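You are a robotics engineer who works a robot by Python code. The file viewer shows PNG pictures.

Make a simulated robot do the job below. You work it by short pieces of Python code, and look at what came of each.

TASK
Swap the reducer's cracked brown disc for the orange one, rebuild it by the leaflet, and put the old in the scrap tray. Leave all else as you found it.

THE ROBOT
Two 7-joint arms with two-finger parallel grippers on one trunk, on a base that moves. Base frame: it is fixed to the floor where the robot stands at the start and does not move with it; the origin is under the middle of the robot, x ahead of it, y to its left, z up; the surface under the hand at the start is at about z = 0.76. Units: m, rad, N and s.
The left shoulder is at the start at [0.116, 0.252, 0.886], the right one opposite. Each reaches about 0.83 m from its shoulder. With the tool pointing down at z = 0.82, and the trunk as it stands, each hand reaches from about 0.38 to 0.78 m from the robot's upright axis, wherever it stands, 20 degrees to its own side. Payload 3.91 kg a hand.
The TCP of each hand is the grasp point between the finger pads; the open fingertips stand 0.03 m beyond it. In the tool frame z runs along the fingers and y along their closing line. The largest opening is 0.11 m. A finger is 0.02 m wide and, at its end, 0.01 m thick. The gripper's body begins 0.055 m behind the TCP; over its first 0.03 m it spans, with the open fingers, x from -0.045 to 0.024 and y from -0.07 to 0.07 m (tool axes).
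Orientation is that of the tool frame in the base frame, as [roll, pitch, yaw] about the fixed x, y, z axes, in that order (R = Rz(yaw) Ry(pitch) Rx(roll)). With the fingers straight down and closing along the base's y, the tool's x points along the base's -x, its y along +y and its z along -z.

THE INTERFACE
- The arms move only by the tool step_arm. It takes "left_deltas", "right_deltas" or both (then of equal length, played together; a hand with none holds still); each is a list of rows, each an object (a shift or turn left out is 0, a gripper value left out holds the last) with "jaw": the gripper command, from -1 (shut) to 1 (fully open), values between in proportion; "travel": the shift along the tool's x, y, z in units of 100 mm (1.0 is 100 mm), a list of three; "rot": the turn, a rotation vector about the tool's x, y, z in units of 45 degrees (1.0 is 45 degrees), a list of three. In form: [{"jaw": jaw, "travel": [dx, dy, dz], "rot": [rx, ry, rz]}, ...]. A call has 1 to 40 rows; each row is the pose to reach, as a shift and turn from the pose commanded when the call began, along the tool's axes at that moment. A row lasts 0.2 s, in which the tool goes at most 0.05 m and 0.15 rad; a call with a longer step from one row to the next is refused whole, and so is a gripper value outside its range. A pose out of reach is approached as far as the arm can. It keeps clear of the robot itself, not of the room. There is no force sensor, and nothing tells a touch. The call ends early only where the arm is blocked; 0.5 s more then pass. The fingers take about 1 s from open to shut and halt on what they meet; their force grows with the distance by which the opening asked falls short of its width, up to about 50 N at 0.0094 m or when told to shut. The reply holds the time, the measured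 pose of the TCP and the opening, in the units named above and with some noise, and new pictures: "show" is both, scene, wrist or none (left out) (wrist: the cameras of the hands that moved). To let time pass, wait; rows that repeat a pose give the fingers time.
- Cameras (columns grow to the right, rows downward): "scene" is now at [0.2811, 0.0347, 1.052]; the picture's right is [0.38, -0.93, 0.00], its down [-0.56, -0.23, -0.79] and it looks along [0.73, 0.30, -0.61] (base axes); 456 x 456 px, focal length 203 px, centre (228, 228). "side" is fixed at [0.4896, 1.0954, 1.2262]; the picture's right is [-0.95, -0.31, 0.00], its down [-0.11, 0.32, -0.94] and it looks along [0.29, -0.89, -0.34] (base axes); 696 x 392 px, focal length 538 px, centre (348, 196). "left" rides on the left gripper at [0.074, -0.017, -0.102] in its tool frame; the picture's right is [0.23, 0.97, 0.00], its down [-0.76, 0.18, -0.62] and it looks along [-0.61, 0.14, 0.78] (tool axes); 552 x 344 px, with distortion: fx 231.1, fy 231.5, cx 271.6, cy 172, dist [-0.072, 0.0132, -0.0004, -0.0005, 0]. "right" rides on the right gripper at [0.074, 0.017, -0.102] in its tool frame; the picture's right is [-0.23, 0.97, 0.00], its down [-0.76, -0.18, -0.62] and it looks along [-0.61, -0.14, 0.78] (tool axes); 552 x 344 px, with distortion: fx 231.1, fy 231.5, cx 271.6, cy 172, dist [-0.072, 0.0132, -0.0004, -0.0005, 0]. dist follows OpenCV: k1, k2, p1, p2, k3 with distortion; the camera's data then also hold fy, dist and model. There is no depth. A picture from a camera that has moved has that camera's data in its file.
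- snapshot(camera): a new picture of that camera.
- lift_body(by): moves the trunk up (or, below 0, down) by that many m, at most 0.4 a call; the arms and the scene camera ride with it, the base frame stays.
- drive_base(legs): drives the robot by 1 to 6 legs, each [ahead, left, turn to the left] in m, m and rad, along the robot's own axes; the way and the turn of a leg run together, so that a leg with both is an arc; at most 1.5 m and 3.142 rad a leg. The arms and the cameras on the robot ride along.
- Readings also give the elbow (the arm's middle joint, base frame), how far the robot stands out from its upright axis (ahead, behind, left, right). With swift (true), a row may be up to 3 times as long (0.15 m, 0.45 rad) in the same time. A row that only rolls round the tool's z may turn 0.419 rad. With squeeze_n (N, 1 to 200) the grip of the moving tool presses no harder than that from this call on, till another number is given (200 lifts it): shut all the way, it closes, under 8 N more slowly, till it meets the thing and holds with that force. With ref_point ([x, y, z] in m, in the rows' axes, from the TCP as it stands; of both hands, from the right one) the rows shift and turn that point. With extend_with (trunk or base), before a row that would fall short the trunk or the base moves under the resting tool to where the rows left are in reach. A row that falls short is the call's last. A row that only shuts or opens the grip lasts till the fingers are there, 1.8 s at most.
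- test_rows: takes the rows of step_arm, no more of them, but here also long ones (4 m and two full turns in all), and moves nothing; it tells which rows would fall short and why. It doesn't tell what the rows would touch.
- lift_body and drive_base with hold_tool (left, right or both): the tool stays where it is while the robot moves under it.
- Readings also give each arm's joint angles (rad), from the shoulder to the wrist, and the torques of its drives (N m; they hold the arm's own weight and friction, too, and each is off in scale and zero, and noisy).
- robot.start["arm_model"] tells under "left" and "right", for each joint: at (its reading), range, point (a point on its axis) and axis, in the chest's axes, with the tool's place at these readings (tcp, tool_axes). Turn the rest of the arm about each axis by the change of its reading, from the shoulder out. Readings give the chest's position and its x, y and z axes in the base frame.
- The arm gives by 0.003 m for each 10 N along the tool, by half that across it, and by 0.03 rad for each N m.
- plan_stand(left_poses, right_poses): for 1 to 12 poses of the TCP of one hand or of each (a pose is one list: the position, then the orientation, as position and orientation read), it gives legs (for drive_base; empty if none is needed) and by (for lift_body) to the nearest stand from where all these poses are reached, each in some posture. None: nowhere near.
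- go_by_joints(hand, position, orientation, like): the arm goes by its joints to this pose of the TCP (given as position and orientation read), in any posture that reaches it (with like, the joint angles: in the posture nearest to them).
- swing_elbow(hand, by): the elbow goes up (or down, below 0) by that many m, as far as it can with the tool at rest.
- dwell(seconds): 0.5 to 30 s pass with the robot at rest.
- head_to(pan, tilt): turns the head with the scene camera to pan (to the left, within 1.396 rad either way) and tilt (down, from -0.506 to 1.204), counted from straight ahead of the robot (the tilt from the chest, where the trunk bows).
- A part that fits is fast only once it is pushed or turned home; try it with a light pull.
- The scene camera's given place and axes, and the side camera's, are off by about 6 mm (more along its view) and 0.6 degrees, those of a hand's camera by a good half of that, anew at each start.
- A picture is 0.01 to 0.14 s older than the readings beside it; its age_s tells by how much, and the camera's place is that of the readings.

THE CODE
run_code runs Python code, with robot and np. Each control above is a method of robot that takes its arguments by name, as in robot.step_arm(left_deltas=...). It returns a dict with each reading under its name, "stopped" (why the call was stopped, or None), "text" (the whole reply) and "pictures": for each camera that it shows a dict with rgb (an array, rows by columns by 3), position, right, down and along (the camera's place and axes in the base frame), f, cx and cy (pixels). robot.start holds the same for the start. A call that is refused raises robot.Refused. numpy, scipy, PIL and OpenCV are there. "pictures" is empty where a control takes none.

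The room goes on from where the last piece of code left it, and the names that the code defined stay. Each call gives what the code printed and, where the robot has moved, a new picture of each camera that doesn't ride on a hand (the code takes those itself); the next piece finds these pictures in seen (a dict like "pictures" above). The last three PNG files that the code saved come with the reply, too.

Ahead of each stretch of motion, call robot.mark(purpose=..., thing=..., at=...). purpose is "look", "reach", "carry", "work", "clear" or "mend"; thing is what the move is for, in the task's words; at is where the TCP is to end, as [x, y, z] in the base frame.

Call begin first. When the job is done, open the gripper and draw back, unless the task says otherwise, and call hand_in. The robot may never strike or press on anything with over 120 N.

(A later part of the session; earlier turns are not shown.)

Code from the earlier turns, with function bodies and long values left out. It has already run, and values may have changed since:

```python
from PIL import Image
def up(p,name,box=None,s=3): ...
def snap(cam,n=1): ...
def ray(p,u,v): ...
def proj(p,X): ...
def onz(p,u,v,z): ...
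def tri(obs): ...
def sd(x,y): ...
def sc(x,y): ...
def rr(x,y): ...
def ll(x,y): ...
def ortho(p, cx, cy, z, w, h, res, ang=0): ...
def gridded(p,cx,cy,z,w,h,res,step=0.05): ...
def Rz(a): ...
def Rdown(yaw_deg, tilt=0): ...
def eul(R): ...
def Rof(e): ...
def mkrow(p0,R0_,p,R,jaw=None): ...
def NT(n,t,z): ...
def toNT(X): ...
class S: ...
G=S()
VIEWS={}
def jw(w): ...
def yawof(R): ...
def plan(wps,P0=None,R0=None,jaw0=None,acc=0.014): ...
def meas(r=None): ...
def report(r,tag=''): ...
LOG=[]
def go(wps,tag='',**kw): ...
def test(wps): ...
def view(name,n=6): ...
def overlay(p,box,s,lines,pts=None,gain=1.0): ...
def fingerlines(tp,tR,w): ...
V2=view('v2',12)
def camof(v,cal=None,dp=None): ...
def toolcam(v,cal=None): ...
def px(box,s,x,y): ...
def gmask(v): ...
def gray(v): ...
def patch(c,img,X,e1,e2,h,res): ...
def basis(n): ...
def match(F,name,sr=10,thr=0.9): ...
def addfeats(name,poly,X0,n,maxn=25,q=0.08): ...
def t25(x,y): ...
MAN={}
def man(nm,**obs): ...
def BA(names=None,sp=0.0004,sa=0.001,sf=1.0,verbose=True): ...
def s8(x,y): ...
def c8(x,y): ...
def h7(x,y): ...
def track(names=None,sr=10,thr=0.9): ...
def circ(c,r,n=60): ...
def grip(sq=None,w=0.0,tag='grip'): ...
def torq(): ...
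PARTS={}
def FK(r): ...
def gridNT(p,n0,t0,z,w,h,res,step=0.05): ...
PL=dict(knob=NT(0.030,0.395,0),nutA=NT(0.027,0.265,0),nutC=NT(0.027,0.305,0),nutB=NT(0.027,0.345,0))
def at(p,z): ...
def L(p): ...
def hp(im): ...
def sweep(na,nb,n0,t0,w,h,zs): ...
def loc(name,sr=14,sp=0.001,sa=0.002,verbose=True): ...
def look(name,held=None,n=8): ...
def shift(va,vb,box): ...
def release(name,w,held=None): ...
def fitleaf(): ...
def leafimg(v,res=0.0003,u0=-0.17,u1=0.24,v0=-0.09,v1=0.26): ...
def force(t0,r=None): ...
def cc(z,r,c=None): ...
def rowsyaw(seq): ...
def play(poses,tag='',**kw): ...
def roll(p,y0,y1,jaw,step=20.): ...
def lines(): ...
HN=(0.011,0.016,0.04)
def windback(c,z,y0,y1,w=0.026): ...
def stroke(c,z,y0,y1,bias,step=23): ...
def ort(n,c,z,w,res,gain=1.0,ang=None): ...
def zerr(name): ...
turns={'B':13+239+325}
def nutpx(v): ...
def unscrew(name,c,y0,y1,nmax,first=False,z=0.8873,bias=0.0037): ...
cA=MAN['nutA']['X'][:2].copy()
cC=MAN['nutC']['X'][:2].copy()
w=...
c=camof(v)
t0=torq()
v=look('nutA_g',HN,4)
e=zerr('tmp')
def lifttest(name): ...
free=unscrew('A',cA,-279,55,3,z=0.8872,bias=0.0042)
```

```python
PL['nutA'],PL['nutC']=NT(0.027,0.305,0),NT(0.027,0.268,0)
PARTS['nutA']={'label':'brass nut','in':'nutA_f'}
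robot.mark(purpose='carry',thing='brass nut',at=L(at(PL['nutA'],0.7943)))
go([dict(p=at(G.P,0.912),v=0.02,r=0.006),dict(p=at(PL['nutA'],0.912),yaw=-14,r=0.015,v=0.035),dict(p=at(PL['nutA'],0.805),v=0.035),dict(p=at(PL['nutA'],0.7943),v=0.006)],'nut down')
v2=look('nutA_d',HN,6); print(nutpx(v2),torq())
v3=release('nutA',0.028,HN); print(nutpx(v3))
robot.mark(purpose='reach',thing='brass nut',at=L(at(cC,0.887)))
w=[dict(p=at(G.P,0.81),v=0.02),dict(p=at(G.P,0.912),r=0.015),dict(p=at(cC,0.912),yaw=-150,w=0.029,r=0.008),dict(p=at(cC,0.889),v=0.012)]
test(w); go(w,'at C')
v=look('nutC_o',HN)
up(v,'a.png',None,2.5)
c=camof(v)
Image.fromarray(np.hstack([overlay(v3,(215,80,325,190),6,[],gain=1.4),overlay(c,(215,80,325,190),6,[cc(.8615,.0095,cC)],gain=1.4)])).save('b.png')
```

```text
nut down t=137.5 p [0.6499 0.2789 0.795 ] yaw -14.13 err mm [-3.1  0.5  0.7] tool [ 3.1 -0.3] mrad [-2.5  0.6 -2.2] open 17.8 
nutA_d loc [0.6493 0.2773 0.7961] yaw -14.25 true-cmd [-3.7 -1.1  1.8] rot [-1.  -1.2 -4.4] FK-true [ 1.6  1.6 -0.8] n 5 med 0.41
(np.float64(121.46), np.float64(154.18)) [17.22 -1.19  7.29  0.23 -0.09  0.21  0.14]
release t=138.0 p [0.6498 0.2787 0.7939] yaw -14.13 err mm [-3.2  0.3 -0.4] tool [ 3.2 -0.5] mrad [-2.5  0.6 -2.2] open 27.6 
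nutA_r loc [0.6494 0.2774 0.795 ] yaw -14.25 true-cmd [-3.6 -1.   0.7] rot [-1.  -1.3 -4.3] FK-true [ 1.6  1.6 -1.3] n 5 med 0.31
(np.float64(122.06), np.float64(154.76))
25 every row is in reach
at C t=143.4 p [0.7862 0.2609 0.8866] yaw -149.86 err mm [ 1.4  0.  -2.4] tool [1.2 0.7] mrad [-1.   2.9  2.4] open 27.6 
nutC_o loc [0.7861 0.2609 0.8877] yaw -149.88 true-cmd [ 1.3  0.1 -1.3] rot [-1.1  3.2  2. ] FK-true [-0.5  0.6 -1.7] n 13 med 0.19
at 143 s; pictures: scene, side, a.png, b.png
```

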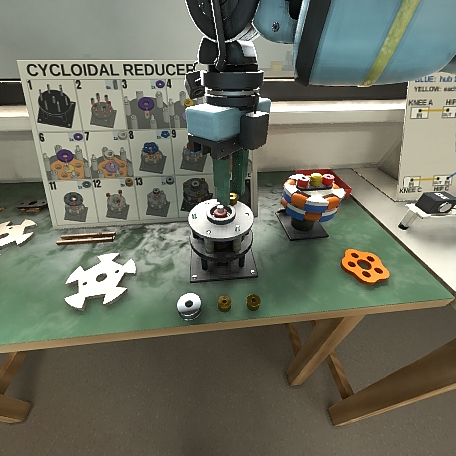

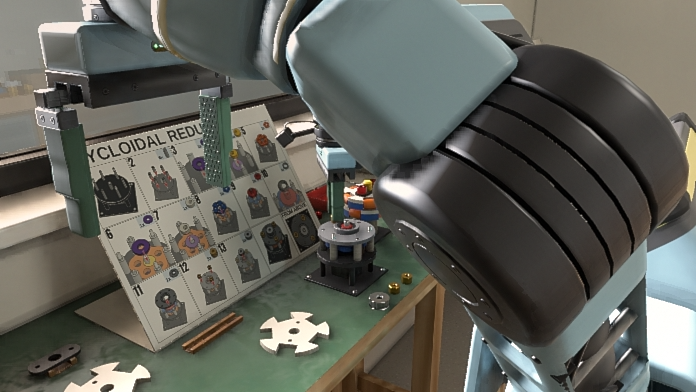

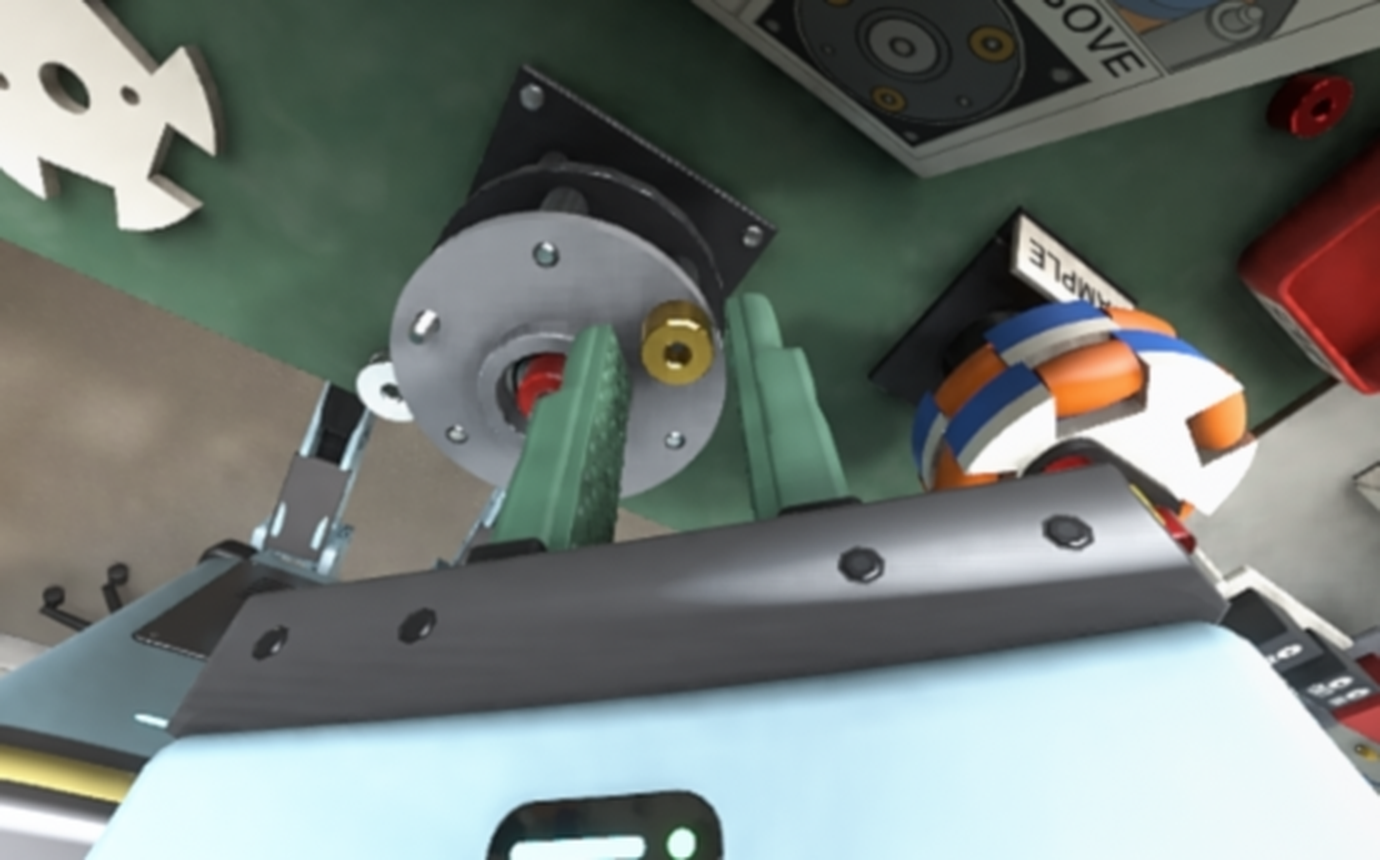

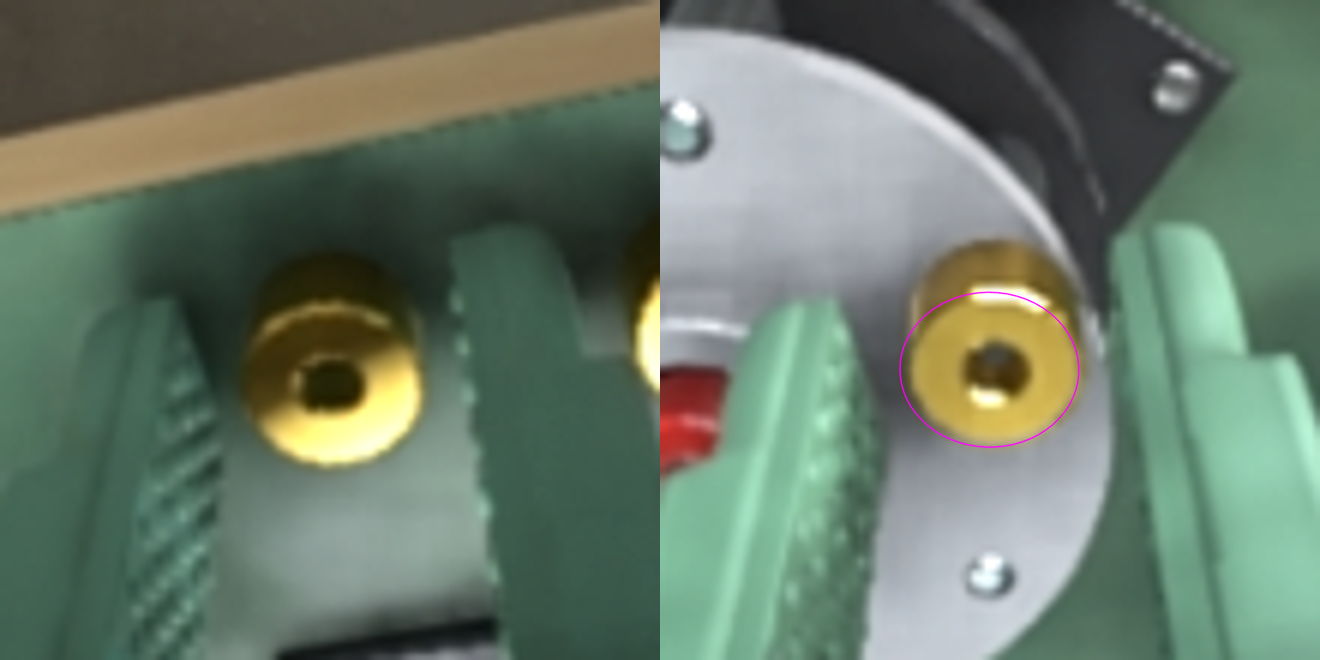

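```python
cC=np.array([0.7850,0.2606])
robot.mark(purpose='work',thing='brass nut',at=L(at(cC,0.891)))
go([dict(p=G.P+[-0.0011,-0.0003,-0.0008],v=0.003)],'adj')
grip(35);t0=torq(); v=look('nutC_g',HN,4); print(nutpx(v))
stroke(cC,0.8875,-150,40,0.002,23.8); turns['C']=190
e=zerr('tmp'); print('== zerr %.1f'%e,force(t0),nutpx(VIEWS['tmp']),G.last['right_joint angles'])
free=unscrew('C',cC,-294,40,4,z=0.8876,bias=0.0040)
print(free,G.last['right_joint angles'])
if free: print(lifttest('nutC_f'))
up(VIEWS['tmp'],'a.png',None,2.5)
```

```text
adj t=143.8 p [0.7835 0.2607 0.8878] yaw -149.92 err mm [-0.2  0.1 -0.4] tool [-0.1 -0.2] mrad [-2.   2.3  1.4] open 27.6 
grip t=144.6 p [0.7835 0.2607 0.888 ] yaw -149.92 err mm [-0.2  0.1 -0.2] tool [-0.1 -0.2] mrad [-1.   2.9  1.4] open 18.0 
nutC_g loc [0.7848 0.2603 0.8878] yaw -149.92 true-cmd [ 1.  -0.2 -0.4] rot [-1.4  1.8  1.5] FK-true [-0.5 -0.3 -1.3] n 13 med 0.13
(np.float64(118.55), np.float64(150.61))
turn t=147.0 p [0.7828 0.2596 0.8887] yaw 39.97 err mm [-2.2 -1.  -0.8] tool [2.3 0.6] mrad [-6.4  5.1 -0.5] open 16.8 
tmp loc [0.7837 0.2602 0.889 ] yaw 39.88 true-cmd [-1.3 -0.4 -0.5] rot [-5.9  4.4 -2.1] FK-true [-0.5 -0.2 -2.4] n 19 med 0.13
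== zerr -0.5 [3.5 2.2 1. ] (np.float64(120.59), np.float64(152.02)) [2.592, 0.237, -1.398, 1.344, -1.34, 1.869, -2.936]
wind back t=151.3 p [0.7868 0.2597 0.8863] yaw 65.81 err mm [ 1.8 -0.9 -1.3] tool [ 0.1 -2. ] mrad [-1.2 -0.1 -3.3] open 25.9 
grip t=152.3 p [0.7841 0.26   0.8877] yaw 66.04 err mm [-0.9 -0.6  0.1] tool [0.9 0.6] mrad [-0.8  3.2  0.7] open 17.9 
turn t=156.2 p [0.7843 0.2604 0.8889] yaw 40.43 err mm [-0.7 -0.2 -2.7] tool [0.7 0.3] mrad [-3.7  3.4  7.5] open 17.9 
tmp loc [0.7853 0.261  0.8889] yaw 40.37 true-cmd [ 0.3  0.4 -2.7] rot [-3.9  2.7  6.4] FK-true [ 0.9  1.4 -1.2] n 18 med 0.12
== turns 1.46 zerr -2.7 [-1.4  4.2  6.4] (np.float64(118.96), np.float64(150.69))
wind back t=160.4 p [0.7841 0.2613 0.8873] yaw 65.75 err mm [-0.9  0.7 -0.3] tool [-0.3  1.1] mrad [ 1.6 -1.4 -4.3] open 25.8 
grip t=161.4 p [0.7846 0.2614 0.8881] yaw 66.15 err mm [-0.4  0.8  0.5] tool [-0.6  0.7] mrad [-0.9 -4.6  2.7] open 17.4 
turn t=165.2 p [0.7829 0.2605 0.8898] yaw 39.85 err mm [-2.1 -0.1 -1.8] tool [1.7 1.3] mrad [ 0.2 -1.1 -2.5] open 16.8 
tmp loc [0.7846 0.261  0.8895] yaw 39.73 true-cmd [-0.4  0.4 -2.1] rot [-0.1 -2.4 -4.8] FK-true [ 0.4 -0.6 -0.1] n 18 med 0.18
== turns 2.38 zerr -2.1 [-0.5 -0.4  6.5] (np.float64(119.13), np.float64(151.24))
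wind back t=169.3 p [0.7802 0.253  0.8867] yaw 66.21 err mm [-4.8 -7.6 -0.9] tool [8.9 1.3] mrad [-21.6  17.9   3.6] open 25.9 
grip t=170.4 p [0.7841 0.261  0.8876] yaw 65.75 err mm [-0.9  0.4  0. ] tool [0. 1.] mrad [-2.6  4.  -4.3] open 16.6 
turn t=174.2 p [0.784  0.2588 0.8891] yaw 39.91 err mm [-1.  -1.8 -2.5] tool [ 1.9 -0.7] mrad [-1.5  2.7 -1.5] open 16.7 
tmp loc [0.7848 0.2606 0.8891] yaw 39.80 true-cmd [-0.2  0.  -2.5] rot [-1.9  2.  -3.5] FK-true [-0.1  0.   1.2] n 18 med 0.14
== turns 3.31 zerr -2.5 [ 1.4 -1.2  9. ] (np.float64(120.21), np.float64(152.65))
wind back t=178.5 p [0.7852 0.2613 0.8877] yaw 65.75 err mm [0.2 0.7 0.1] tool [-0.7  0.1] mrad [-2.5 -0.6 -4.3] open 25.8 
grip t=179.4 p [0.7849 0.2615 0.8878] yaw 65.98 err mm [-0.1  0.9  0.2] tool [-0.8  0.5] mrad [-2.1  2.7 -0.3] open 17.9 
turn t=183.2 p [0.7853 0.2602 0.8899] yaw 40.14 err mm [ 0.3 -0.4 -1.7] tool [ 0.  -0.5] mrad [ 2.4 -1.9  2.5] open 17.9 
tmp loc [0.7854 0.2611 0.8903] yaw 40.12 true-cmd [ 0.4  0.5 -1.3] rot [ 3.  -2.1  2.1] FK-true [-0.1 -0.1 -0.4] n 19 med 0.12
== turns 4.24 zerr -1.3 [-1.   0.7  1.8] (np.float64(120.4), np.float64(153.35))
False [2.567, 0.234, -1.365, 1.339, -1.368, 1.883, -2.937]
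at 183 s; pictures: scene, side, a.png
```

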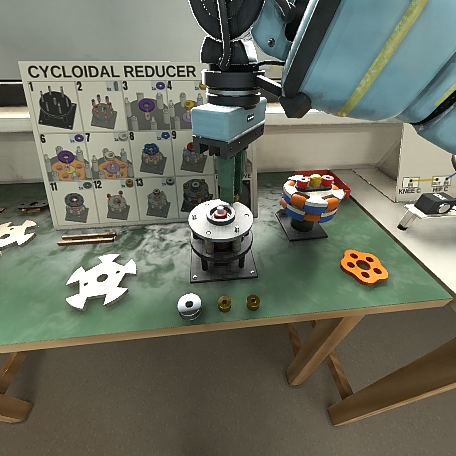

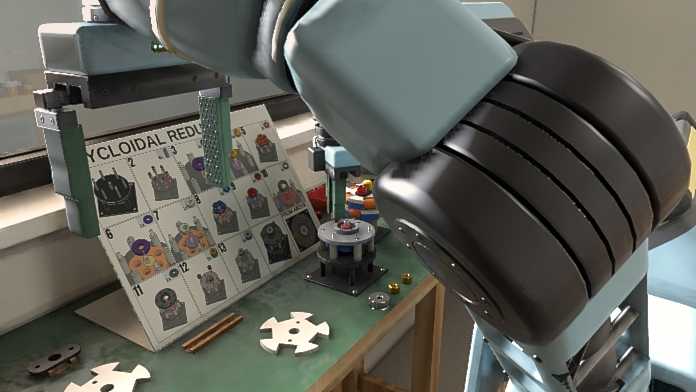

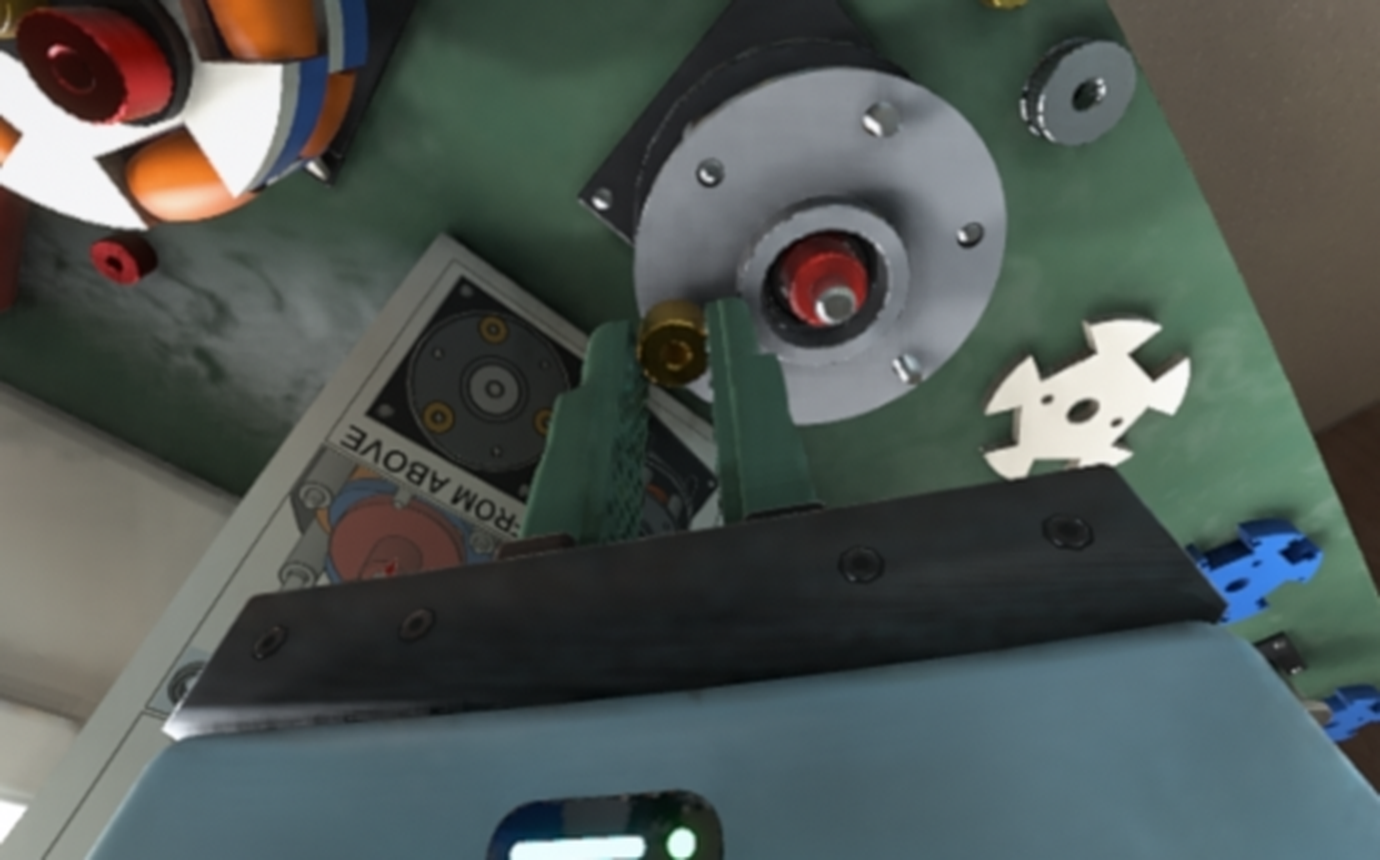

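```python
ok=lifttest('nutC_f'); print(ok,force(t0))
print([ (l[0],l[3]['chest position'],l[3]['right_joint angles']) for l in LOG[-9:]])
```

```text
lift t=183.9 p [0.7851 0.2605 0.8942] yaw 39.80 err mm [ 0.1 -0.1 -1.4] tool [-0.  -0.1] mrad [ 1.2  1.  -3.5] open 17.9 
nutC_f loc [0.7855 0.2608 0.8949] yaw 39.81 true-cmd [ 0.5  0.2 -0.7] rot [ 1.3  0.3 -3.3] FK-true [-0.2  0.3 -0.9] n 20 med 0.15
lift err -0.7213752397902118 (np.float64(120.54), np.float64(153.89))
True [-1.   0.6  1.4]
[('grip', [0.3416, 0.427, 0.8972], [2.834, 0.237, -1.768, 1.353, -1.061, 1.621, 2.803]), ('turn', [0.3408, 0.425, 0.8993], [2.581, 0.237, -1.379, 1.349, -1.356, 1.873, -2.93]), ('wind back', [0.3366, 0.4243, 0.8982], [2.843, 0.236, -1.798, 1.349, -1.045, 1.637, 2.787]), ('grip', [0.3399, 0.4257, 0.8997], [2.843, 0.23, -1.791, 1.344, -1.044, 1.618, 2.8]), ('turn', [0.3403, 0.4257, 0.8998], [2.592, 0.237, -1.396, 1.344, -1.342, 1.866, -2.934]), ('wind back', [0.3384, 0.4259, 0.8995], [2.813, 0.237, -1.751, 1.346, -1.079, 1.637, 2.813]), ('grip', [0.3384, 0.4259, 0.8995], [2.813, 0.237, -1.749, 1.346, -1.079, 1.637, 2.808]), ('turn', [0.3391, 0.4269, 0.9005], [2.567, 0.234, -1.365, 1.339, -1.368, 1.883, -2.937]), ('lift', [0.3391, 0.4269, 0.9005], [2.574, 0.23, -1.363, 1.33, -1.365, 1.89, -2.936])]
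at 184 s; pictures: scene, side
```

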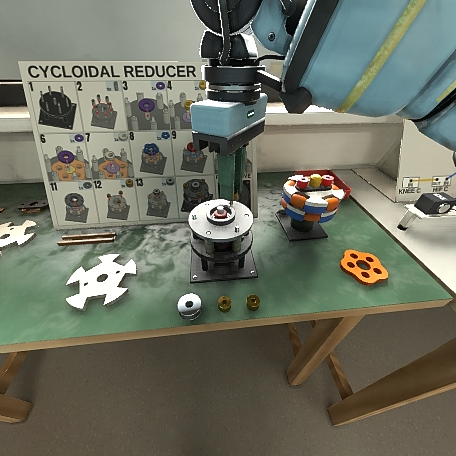

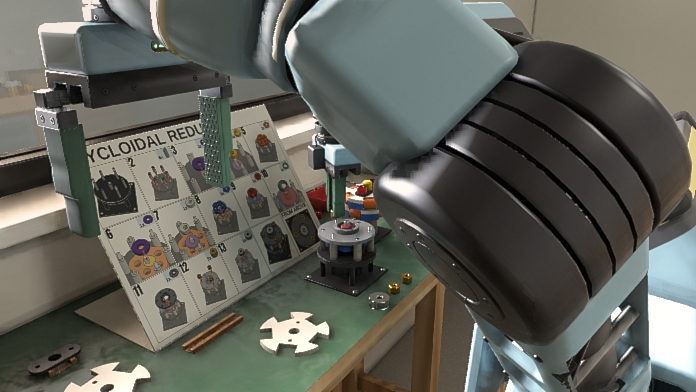

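```python
PARTS['nutC']={'label':'brass nut','in':'nutC_f'}
robot.mark(purpose='carry',thing='brass nut',at=L(at(PL['nutC'],0.796)))
go([dict(p=at(G.P,0.914),v=0.02,r=0.006),dict(p=at(PL['nutC'],0.914),yaw=-14,r=0.015,v=0.035),dict(p=at(PL['nutC'],0.807),v=0.035),dict(p=at(PL['nutC'],0.7958),v=0.006)],'nut down')
v2=look('nutC_d',HN,6); print(nutpx(v2),torq())
v3=release('nutC',0.028,HN); print(nutpx(v3))
CEN=np.array([0.7564,0.2887])
robot.mark(purpose='reach',thing='cover',at=L(at(CEN,0.880)))
w=[dict(p=at(G.P,0.812),v=0.02),dict(p=at(G.P,0.912),r=0.015),dict(p=at(CEN,0.912),yaw=15.6,w=0.054,r=0.008),dict(p=at(CEN,0.890),v=0.012)]
test(w); go(w,'at cover')
v=look('cov_o',None,12)
up(v,'a.png',None,2.5)
c=camof(v)
STUD=[CEN+0.04*np.array([np.cos(a),np.sin(a)]) for a in np.radians(75.6+60*np.arange(6))]
Image.fromarray(overlay(c,(185,35,360,205),7,[cc(.856,.0215),cc(.8485,.0485)]+[cc(.8565 if i%2==0 else .8485,.0025,s) for i,s in enumerate(STUD)],gain=1.3)).save('b.png')
```

```text
nut down t=187.3 p [0.6434 0.2427 0.7966] yaw -14.07 err mm [-0.6  0.2  0.8] tool [0.7 0. ] mrad [ 2.8  0.3 -1.2] open 17.9 
few features 0
nutC_d loc [0.6434 0.2427 0.7966] yaw -14.07 true-cmd [-0.6  0.2  0.8] rot [ 2.8  0.3 -1.2] FK-true [ 0.  -1.8 -0.4] n 0 med -1.00
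(np.float64(120.32), np.float64(153.38)) [14.75 -1.04  6.08  0.38  0.06  0.3   0.07]
release t=187.9 p [0.6447 0.2422 0.7934] yaw -14.07 err mm [ 0.7 -0.3 -2.4] tool [-0.7 -0.1] mrad [ 2.8  0.3 -1.2] open 27.9 
few features 0
nutC_r loc [0.6447 0.2422 0.7934] yaw -14.07 true-cmd [ 0.7 -0.3 -2.4] rot [ 2.8  0.3 -1.2] FK-true [-1.4 -0.7  1.6] n 0 med -1.00
(np.float64(122.14), np.float64(154.47))
11 every row is in reach
at cover t=190.5 p [0.7575 0.2895 0.8896] yaw 15.45 err mm [ 1.1  0.8 -0.4] tool [-1.3  0.5] mrad [-3.3  2.2 -2.7] open 53.8 
cov_o loc [0.7571 0.2893 0.8903] yaw 15.39 true-cmd [0.7 0.6 0.3] rot [-2.2  2.1 -3.7] FK-true [ 0.9  1.1 -0.3] n 28 med 0.12
at 190 s; pictures: scene, side, a.png, b.png
```

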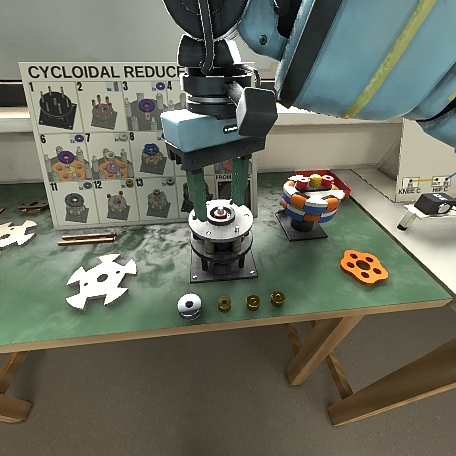

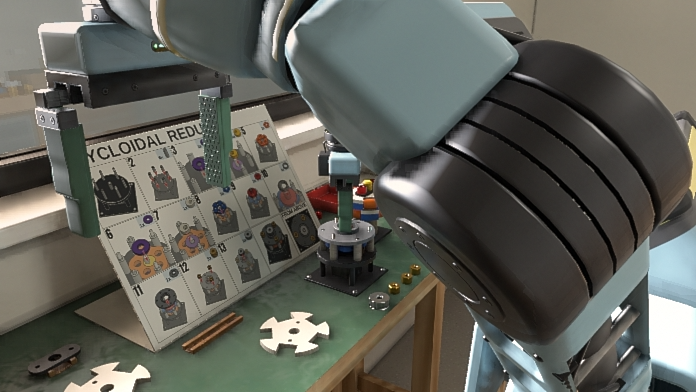

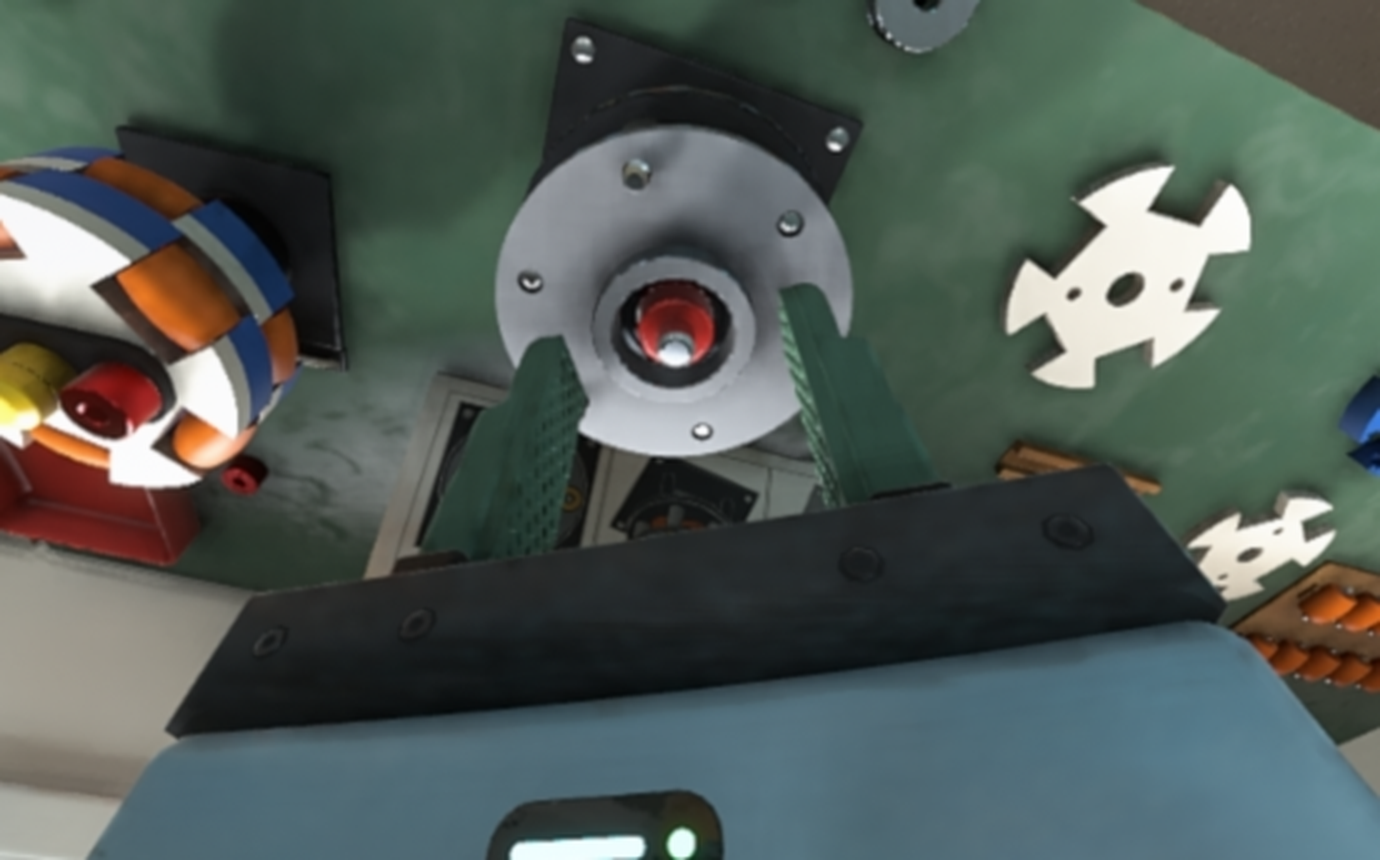

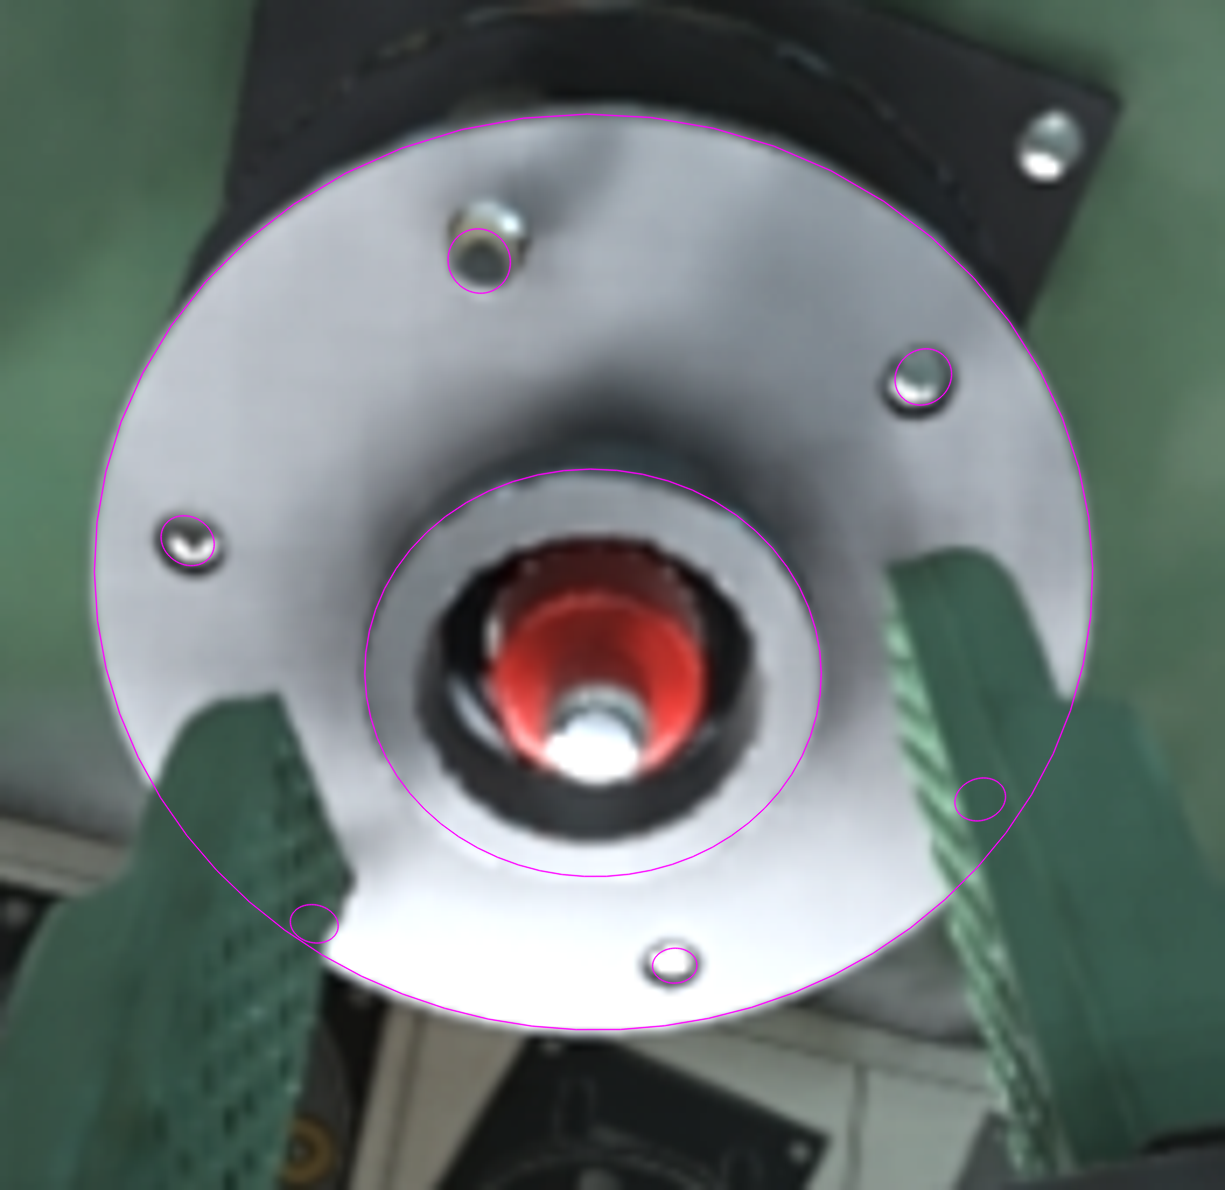

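```python
def toward(true_target,name,gain=1.0):
    """command that brings the true pose (as seen in view name) to true_target"""
    return G.P+(np.array(true_target)-camof(VIEWS[name])['tp2'])*gain
HC=(0.051,0.02,0.04)
go([dict(p=toward(at(CEN,0.8800),'cov_o'),v=0.006)],'down')
v0=look('cov_o2',None,8)
grip(45); t0=torq()
v=look('cov_g',HC,12)
PARTS['cover']=dict(label='cover',g='cov_g',w=G.last['right_opening'])
robot.mark(purpose='carry',thing='cover',at=L(NT(0.075,0.205,0.797)))
go([dict(p=G.P+[0,0,0.006],v=0.003)],'lift'); v2=look('cov_p',HC,8); print(force(t0))
Image.fromarray(np.hstack([overlay(x,(185,35,360,205),4,[],gain=1.3) for x in(v,v2)])).save('a.png')
up(snap('side',8),'b.png',(310,200,390,280),12)
```

```text
down t=191.2 p [0.7556 0.2881 0.8798] yaw 15.45 err mm [-0.1 -0.   0.1] tool [0.1 0. ] mrad [-5.   0.7 -2.7] open 53.8 
cov_o2 loc [0.7557 0.2876 0.8799] yaw 15.36 true-cmd [-0.1 -0.5  0.2] rot [-4.6  0.2 -4.3] FK-true [ 1.1  0.3 -0.3] n 26 med 0.10
grip t=192.3 p [0.7553 0.2886 0.8799] yaw 15.45 err mm [-0.4  0.5  0.2] tool [0.3 0.6] mrad [-1.9  4.7 -2.7] open 42.6 
cov_g loc [0.7555 0.2881 0.8798] yaw 15.40 true-cmd [-0.2  0.   0.1] rot [-2.1  4.1 -3.4] FK-true [0.6 0.4 0. ] n 27 med 0.13
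lift t=193.2 p [0.7548 0.2896 0.8871] yaw 15.45 err mm [-0.9  1.5  1.4] tool [0.5 1.7] mrad [-1.4  2.7 -2.7] open 42.6 
cov_p loc [0.7557 0.2888 0.8857] yaw 15.42 true-cmd [-0.   0.7 -0. ] rot [-2.8  2.4 -3.1] FK-true [0.8 0.9 0.3] n 26 med 0.09
[-2.7  0.8  0.3]
at 193 s; pictures: scene, side, a.png, b.png
```

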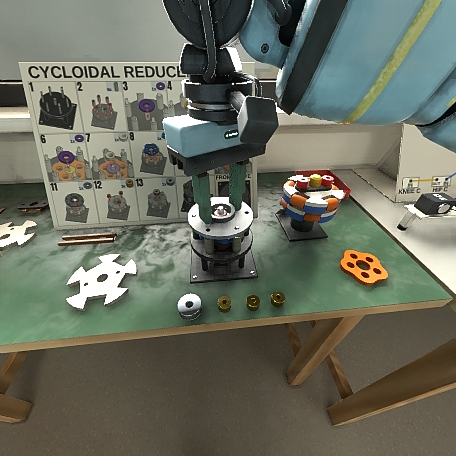

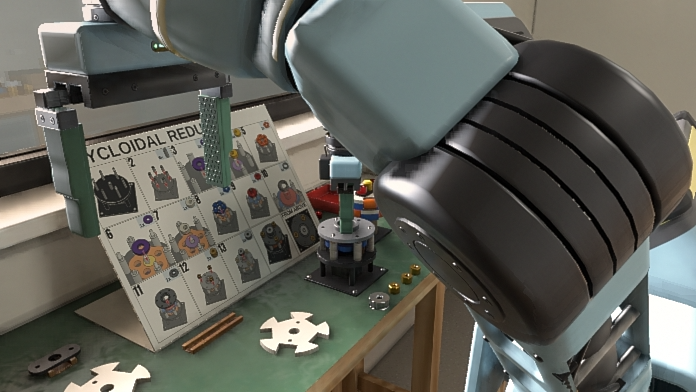

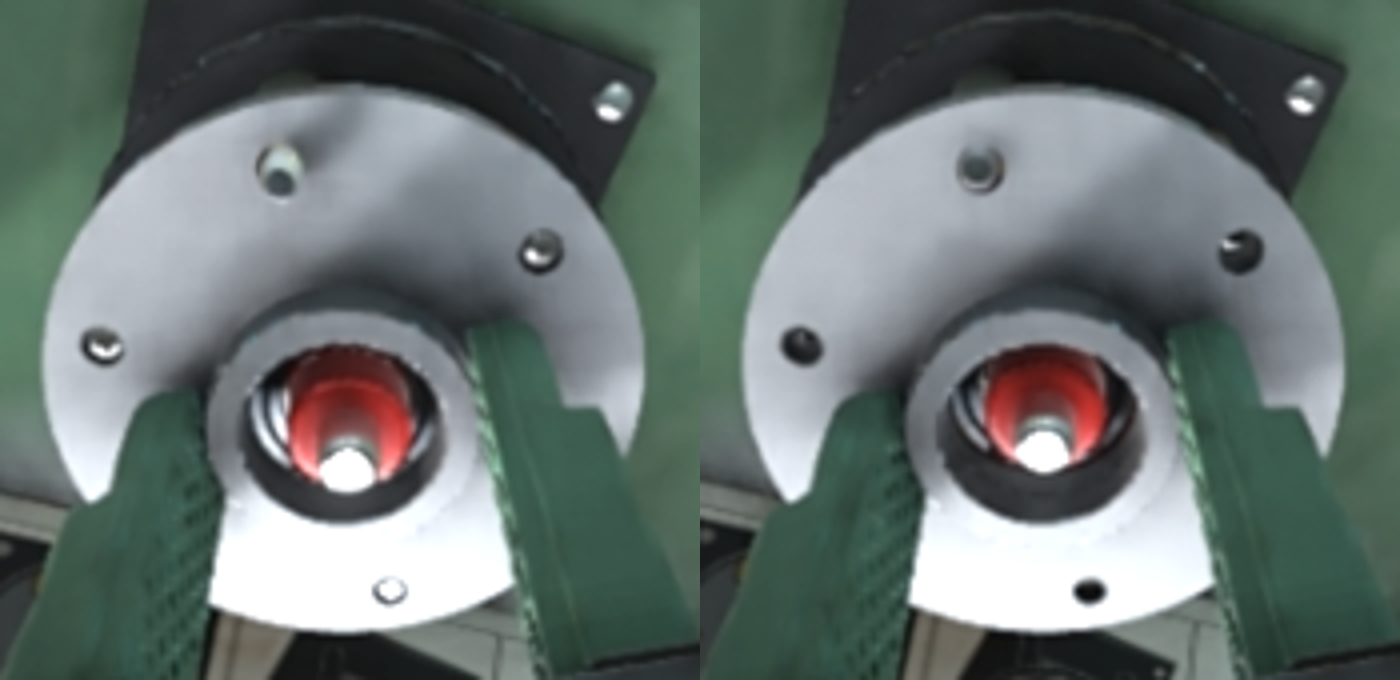

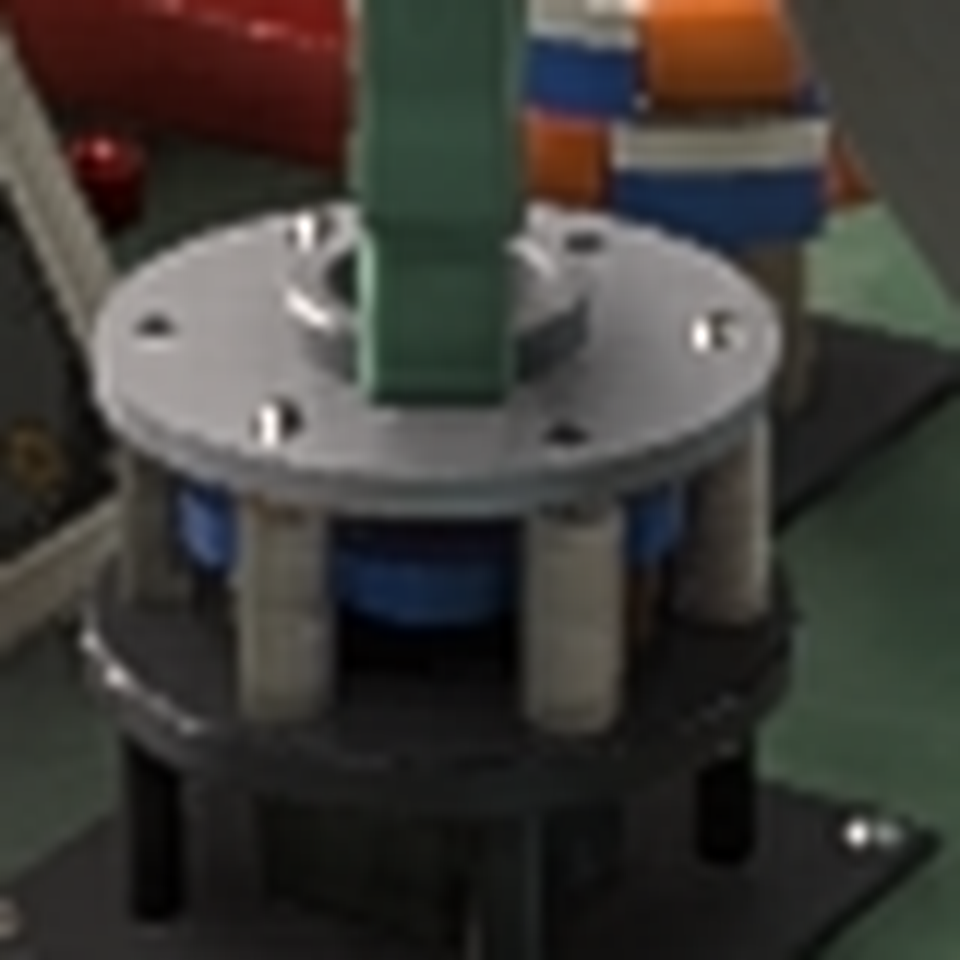

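```python
OM,e=tri([(camof(V2),*t25(212,449)),(camof(VIEWS['nutA_o']),*t25(1243,500))]);print(toNT(OM),e)
PL['cover']=NT(0.075,0.208,0)
w=[dict(p=at(G.P,0.895),v=0.006),dict(p=at(G.P,0.920),v=0.015,r=0.008),dict(p=at(PL['cover'],0.920),yaw=-24,r=0.02,v=0.03),dict(p=at(PL['cover'],0.808),v=0.03),dict(p=at(PL['cover'],0.7962),v=0.005)]
test(w); go(w,'cover down')
v2=look('cov_d',HC,8); print(torq())
up(v2,'a.png',None,2.5)
up(snap('side',8),'b.png',(310,200,390,280),12)
```

```text
[0.1867 0.1634 0.8695] [array([ 0.17, -0.25]), array([0.4 , 0.18])]
16 every row is in reach
cover down t=196.9 p [0.6771 0.1736 0.7973] yaw -24.10 err mm [1.  0.9 1.1] tool [-0.5  1.3] mrad [-2.5  3.3 -1.7] open 42.6 
few features 1
cov_d loc [0.6771 0.1736 0.7973] yaw -24.10 true-cmd [1.  0.9 1.1] rot [-2.5  3.3 -1.7] FK-true [0.8 0.1 0.3] n 1 med -1.00
[16.77 -1.23  6.34  1.06 -0.14  0.33  0.04]
at 197 s; pictures: scene, side, a.png, b.png
```

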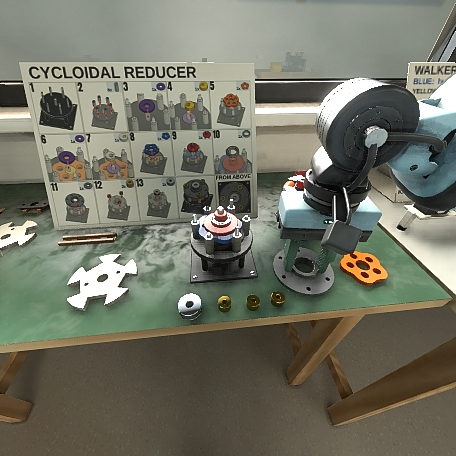

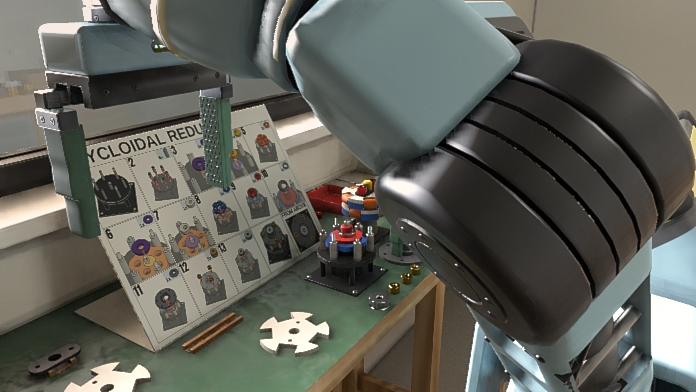

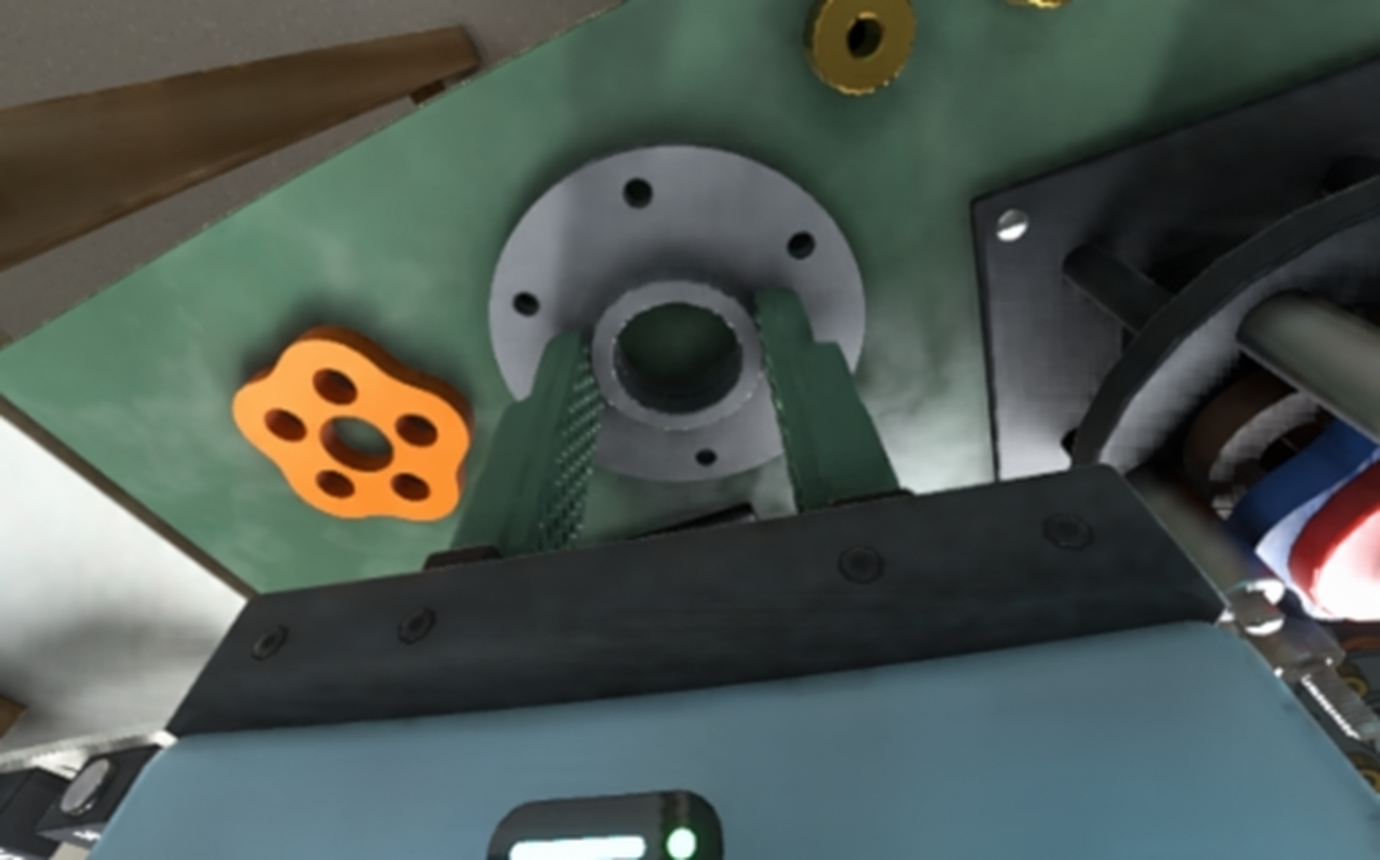

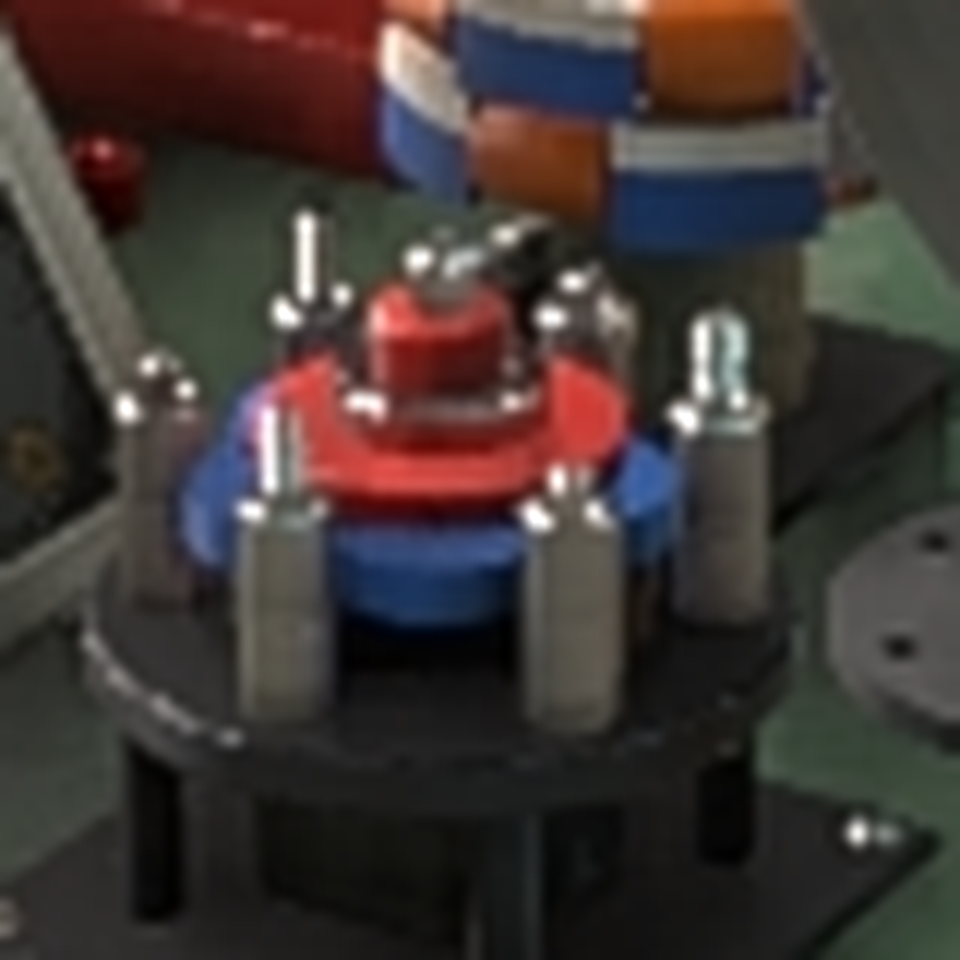

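```python
v=release('cover',0.053,HC); print(shift(VIEWS['cov_g'],VIEWS['cov_d'],(200,64,335,130)),shift(VIEWS['cov_d'],v,(200,64,335,110)))
robot.mark(purpose='reach',thing='bearing',at=L(at(CEN,0.872)))
w=[dict(p=at(G.P,0.815),v=0.02),dict(p=at(G.P,0.915),r=0.02),dict(p=at(CEN,0.915),yaw=15.6,w=0.043,r=0.008),dict(p=at(CEN,0.895),v=0.015)]
test(w); go(w,'over bearing')
v=look('brg_h',None,14)
up(v,'a.png',None,2.5)
Image.fromarray(overlay(camof(v),(190,30,350,190),7.5,[],gain=1.3)).save('b.png')
```

```text
release t=197.4 p [0.6767 0.1725 0.7955] yaw -24.10 err mm [ 0.6 -0.2 -0.7] tool [-0.6  0.1] mrad [-1.6  2.9 -1.7] open 52.8 
few features 0
cover_r loc [0.6767 0.1725 0.7955] yaw -24.10 true-cmd [ 0.6 -0.2 -0.7] rot [-1.6  2.9 -1.7] FK-true [ 0.9 -0.1  0.6] n 0 med -1.00
(-0.25, 0.125, 0.81) (2.0, 0.125, 0.93)
12 every row is in reach
over bearing t=200.4 p [0.7574 0.2908 0.8937] yaw 15.39 err mm [ 1.   2.1 -1.3] tool [-1.5  1.8] mrad [-1.3 -1.4 -3.7] open 43.1 
brg_h loc [0.7575 0.2904 0.894 ] yaw 15.38 true-cmd [ 1.1  1.7 -1. ] rot [-1.8 -2.3 -3.9] FK-true [-0.7 -1.1 -0.6] n 28 med 0.10
at 200 s; pictures: scene, side, a.png, b.png
```

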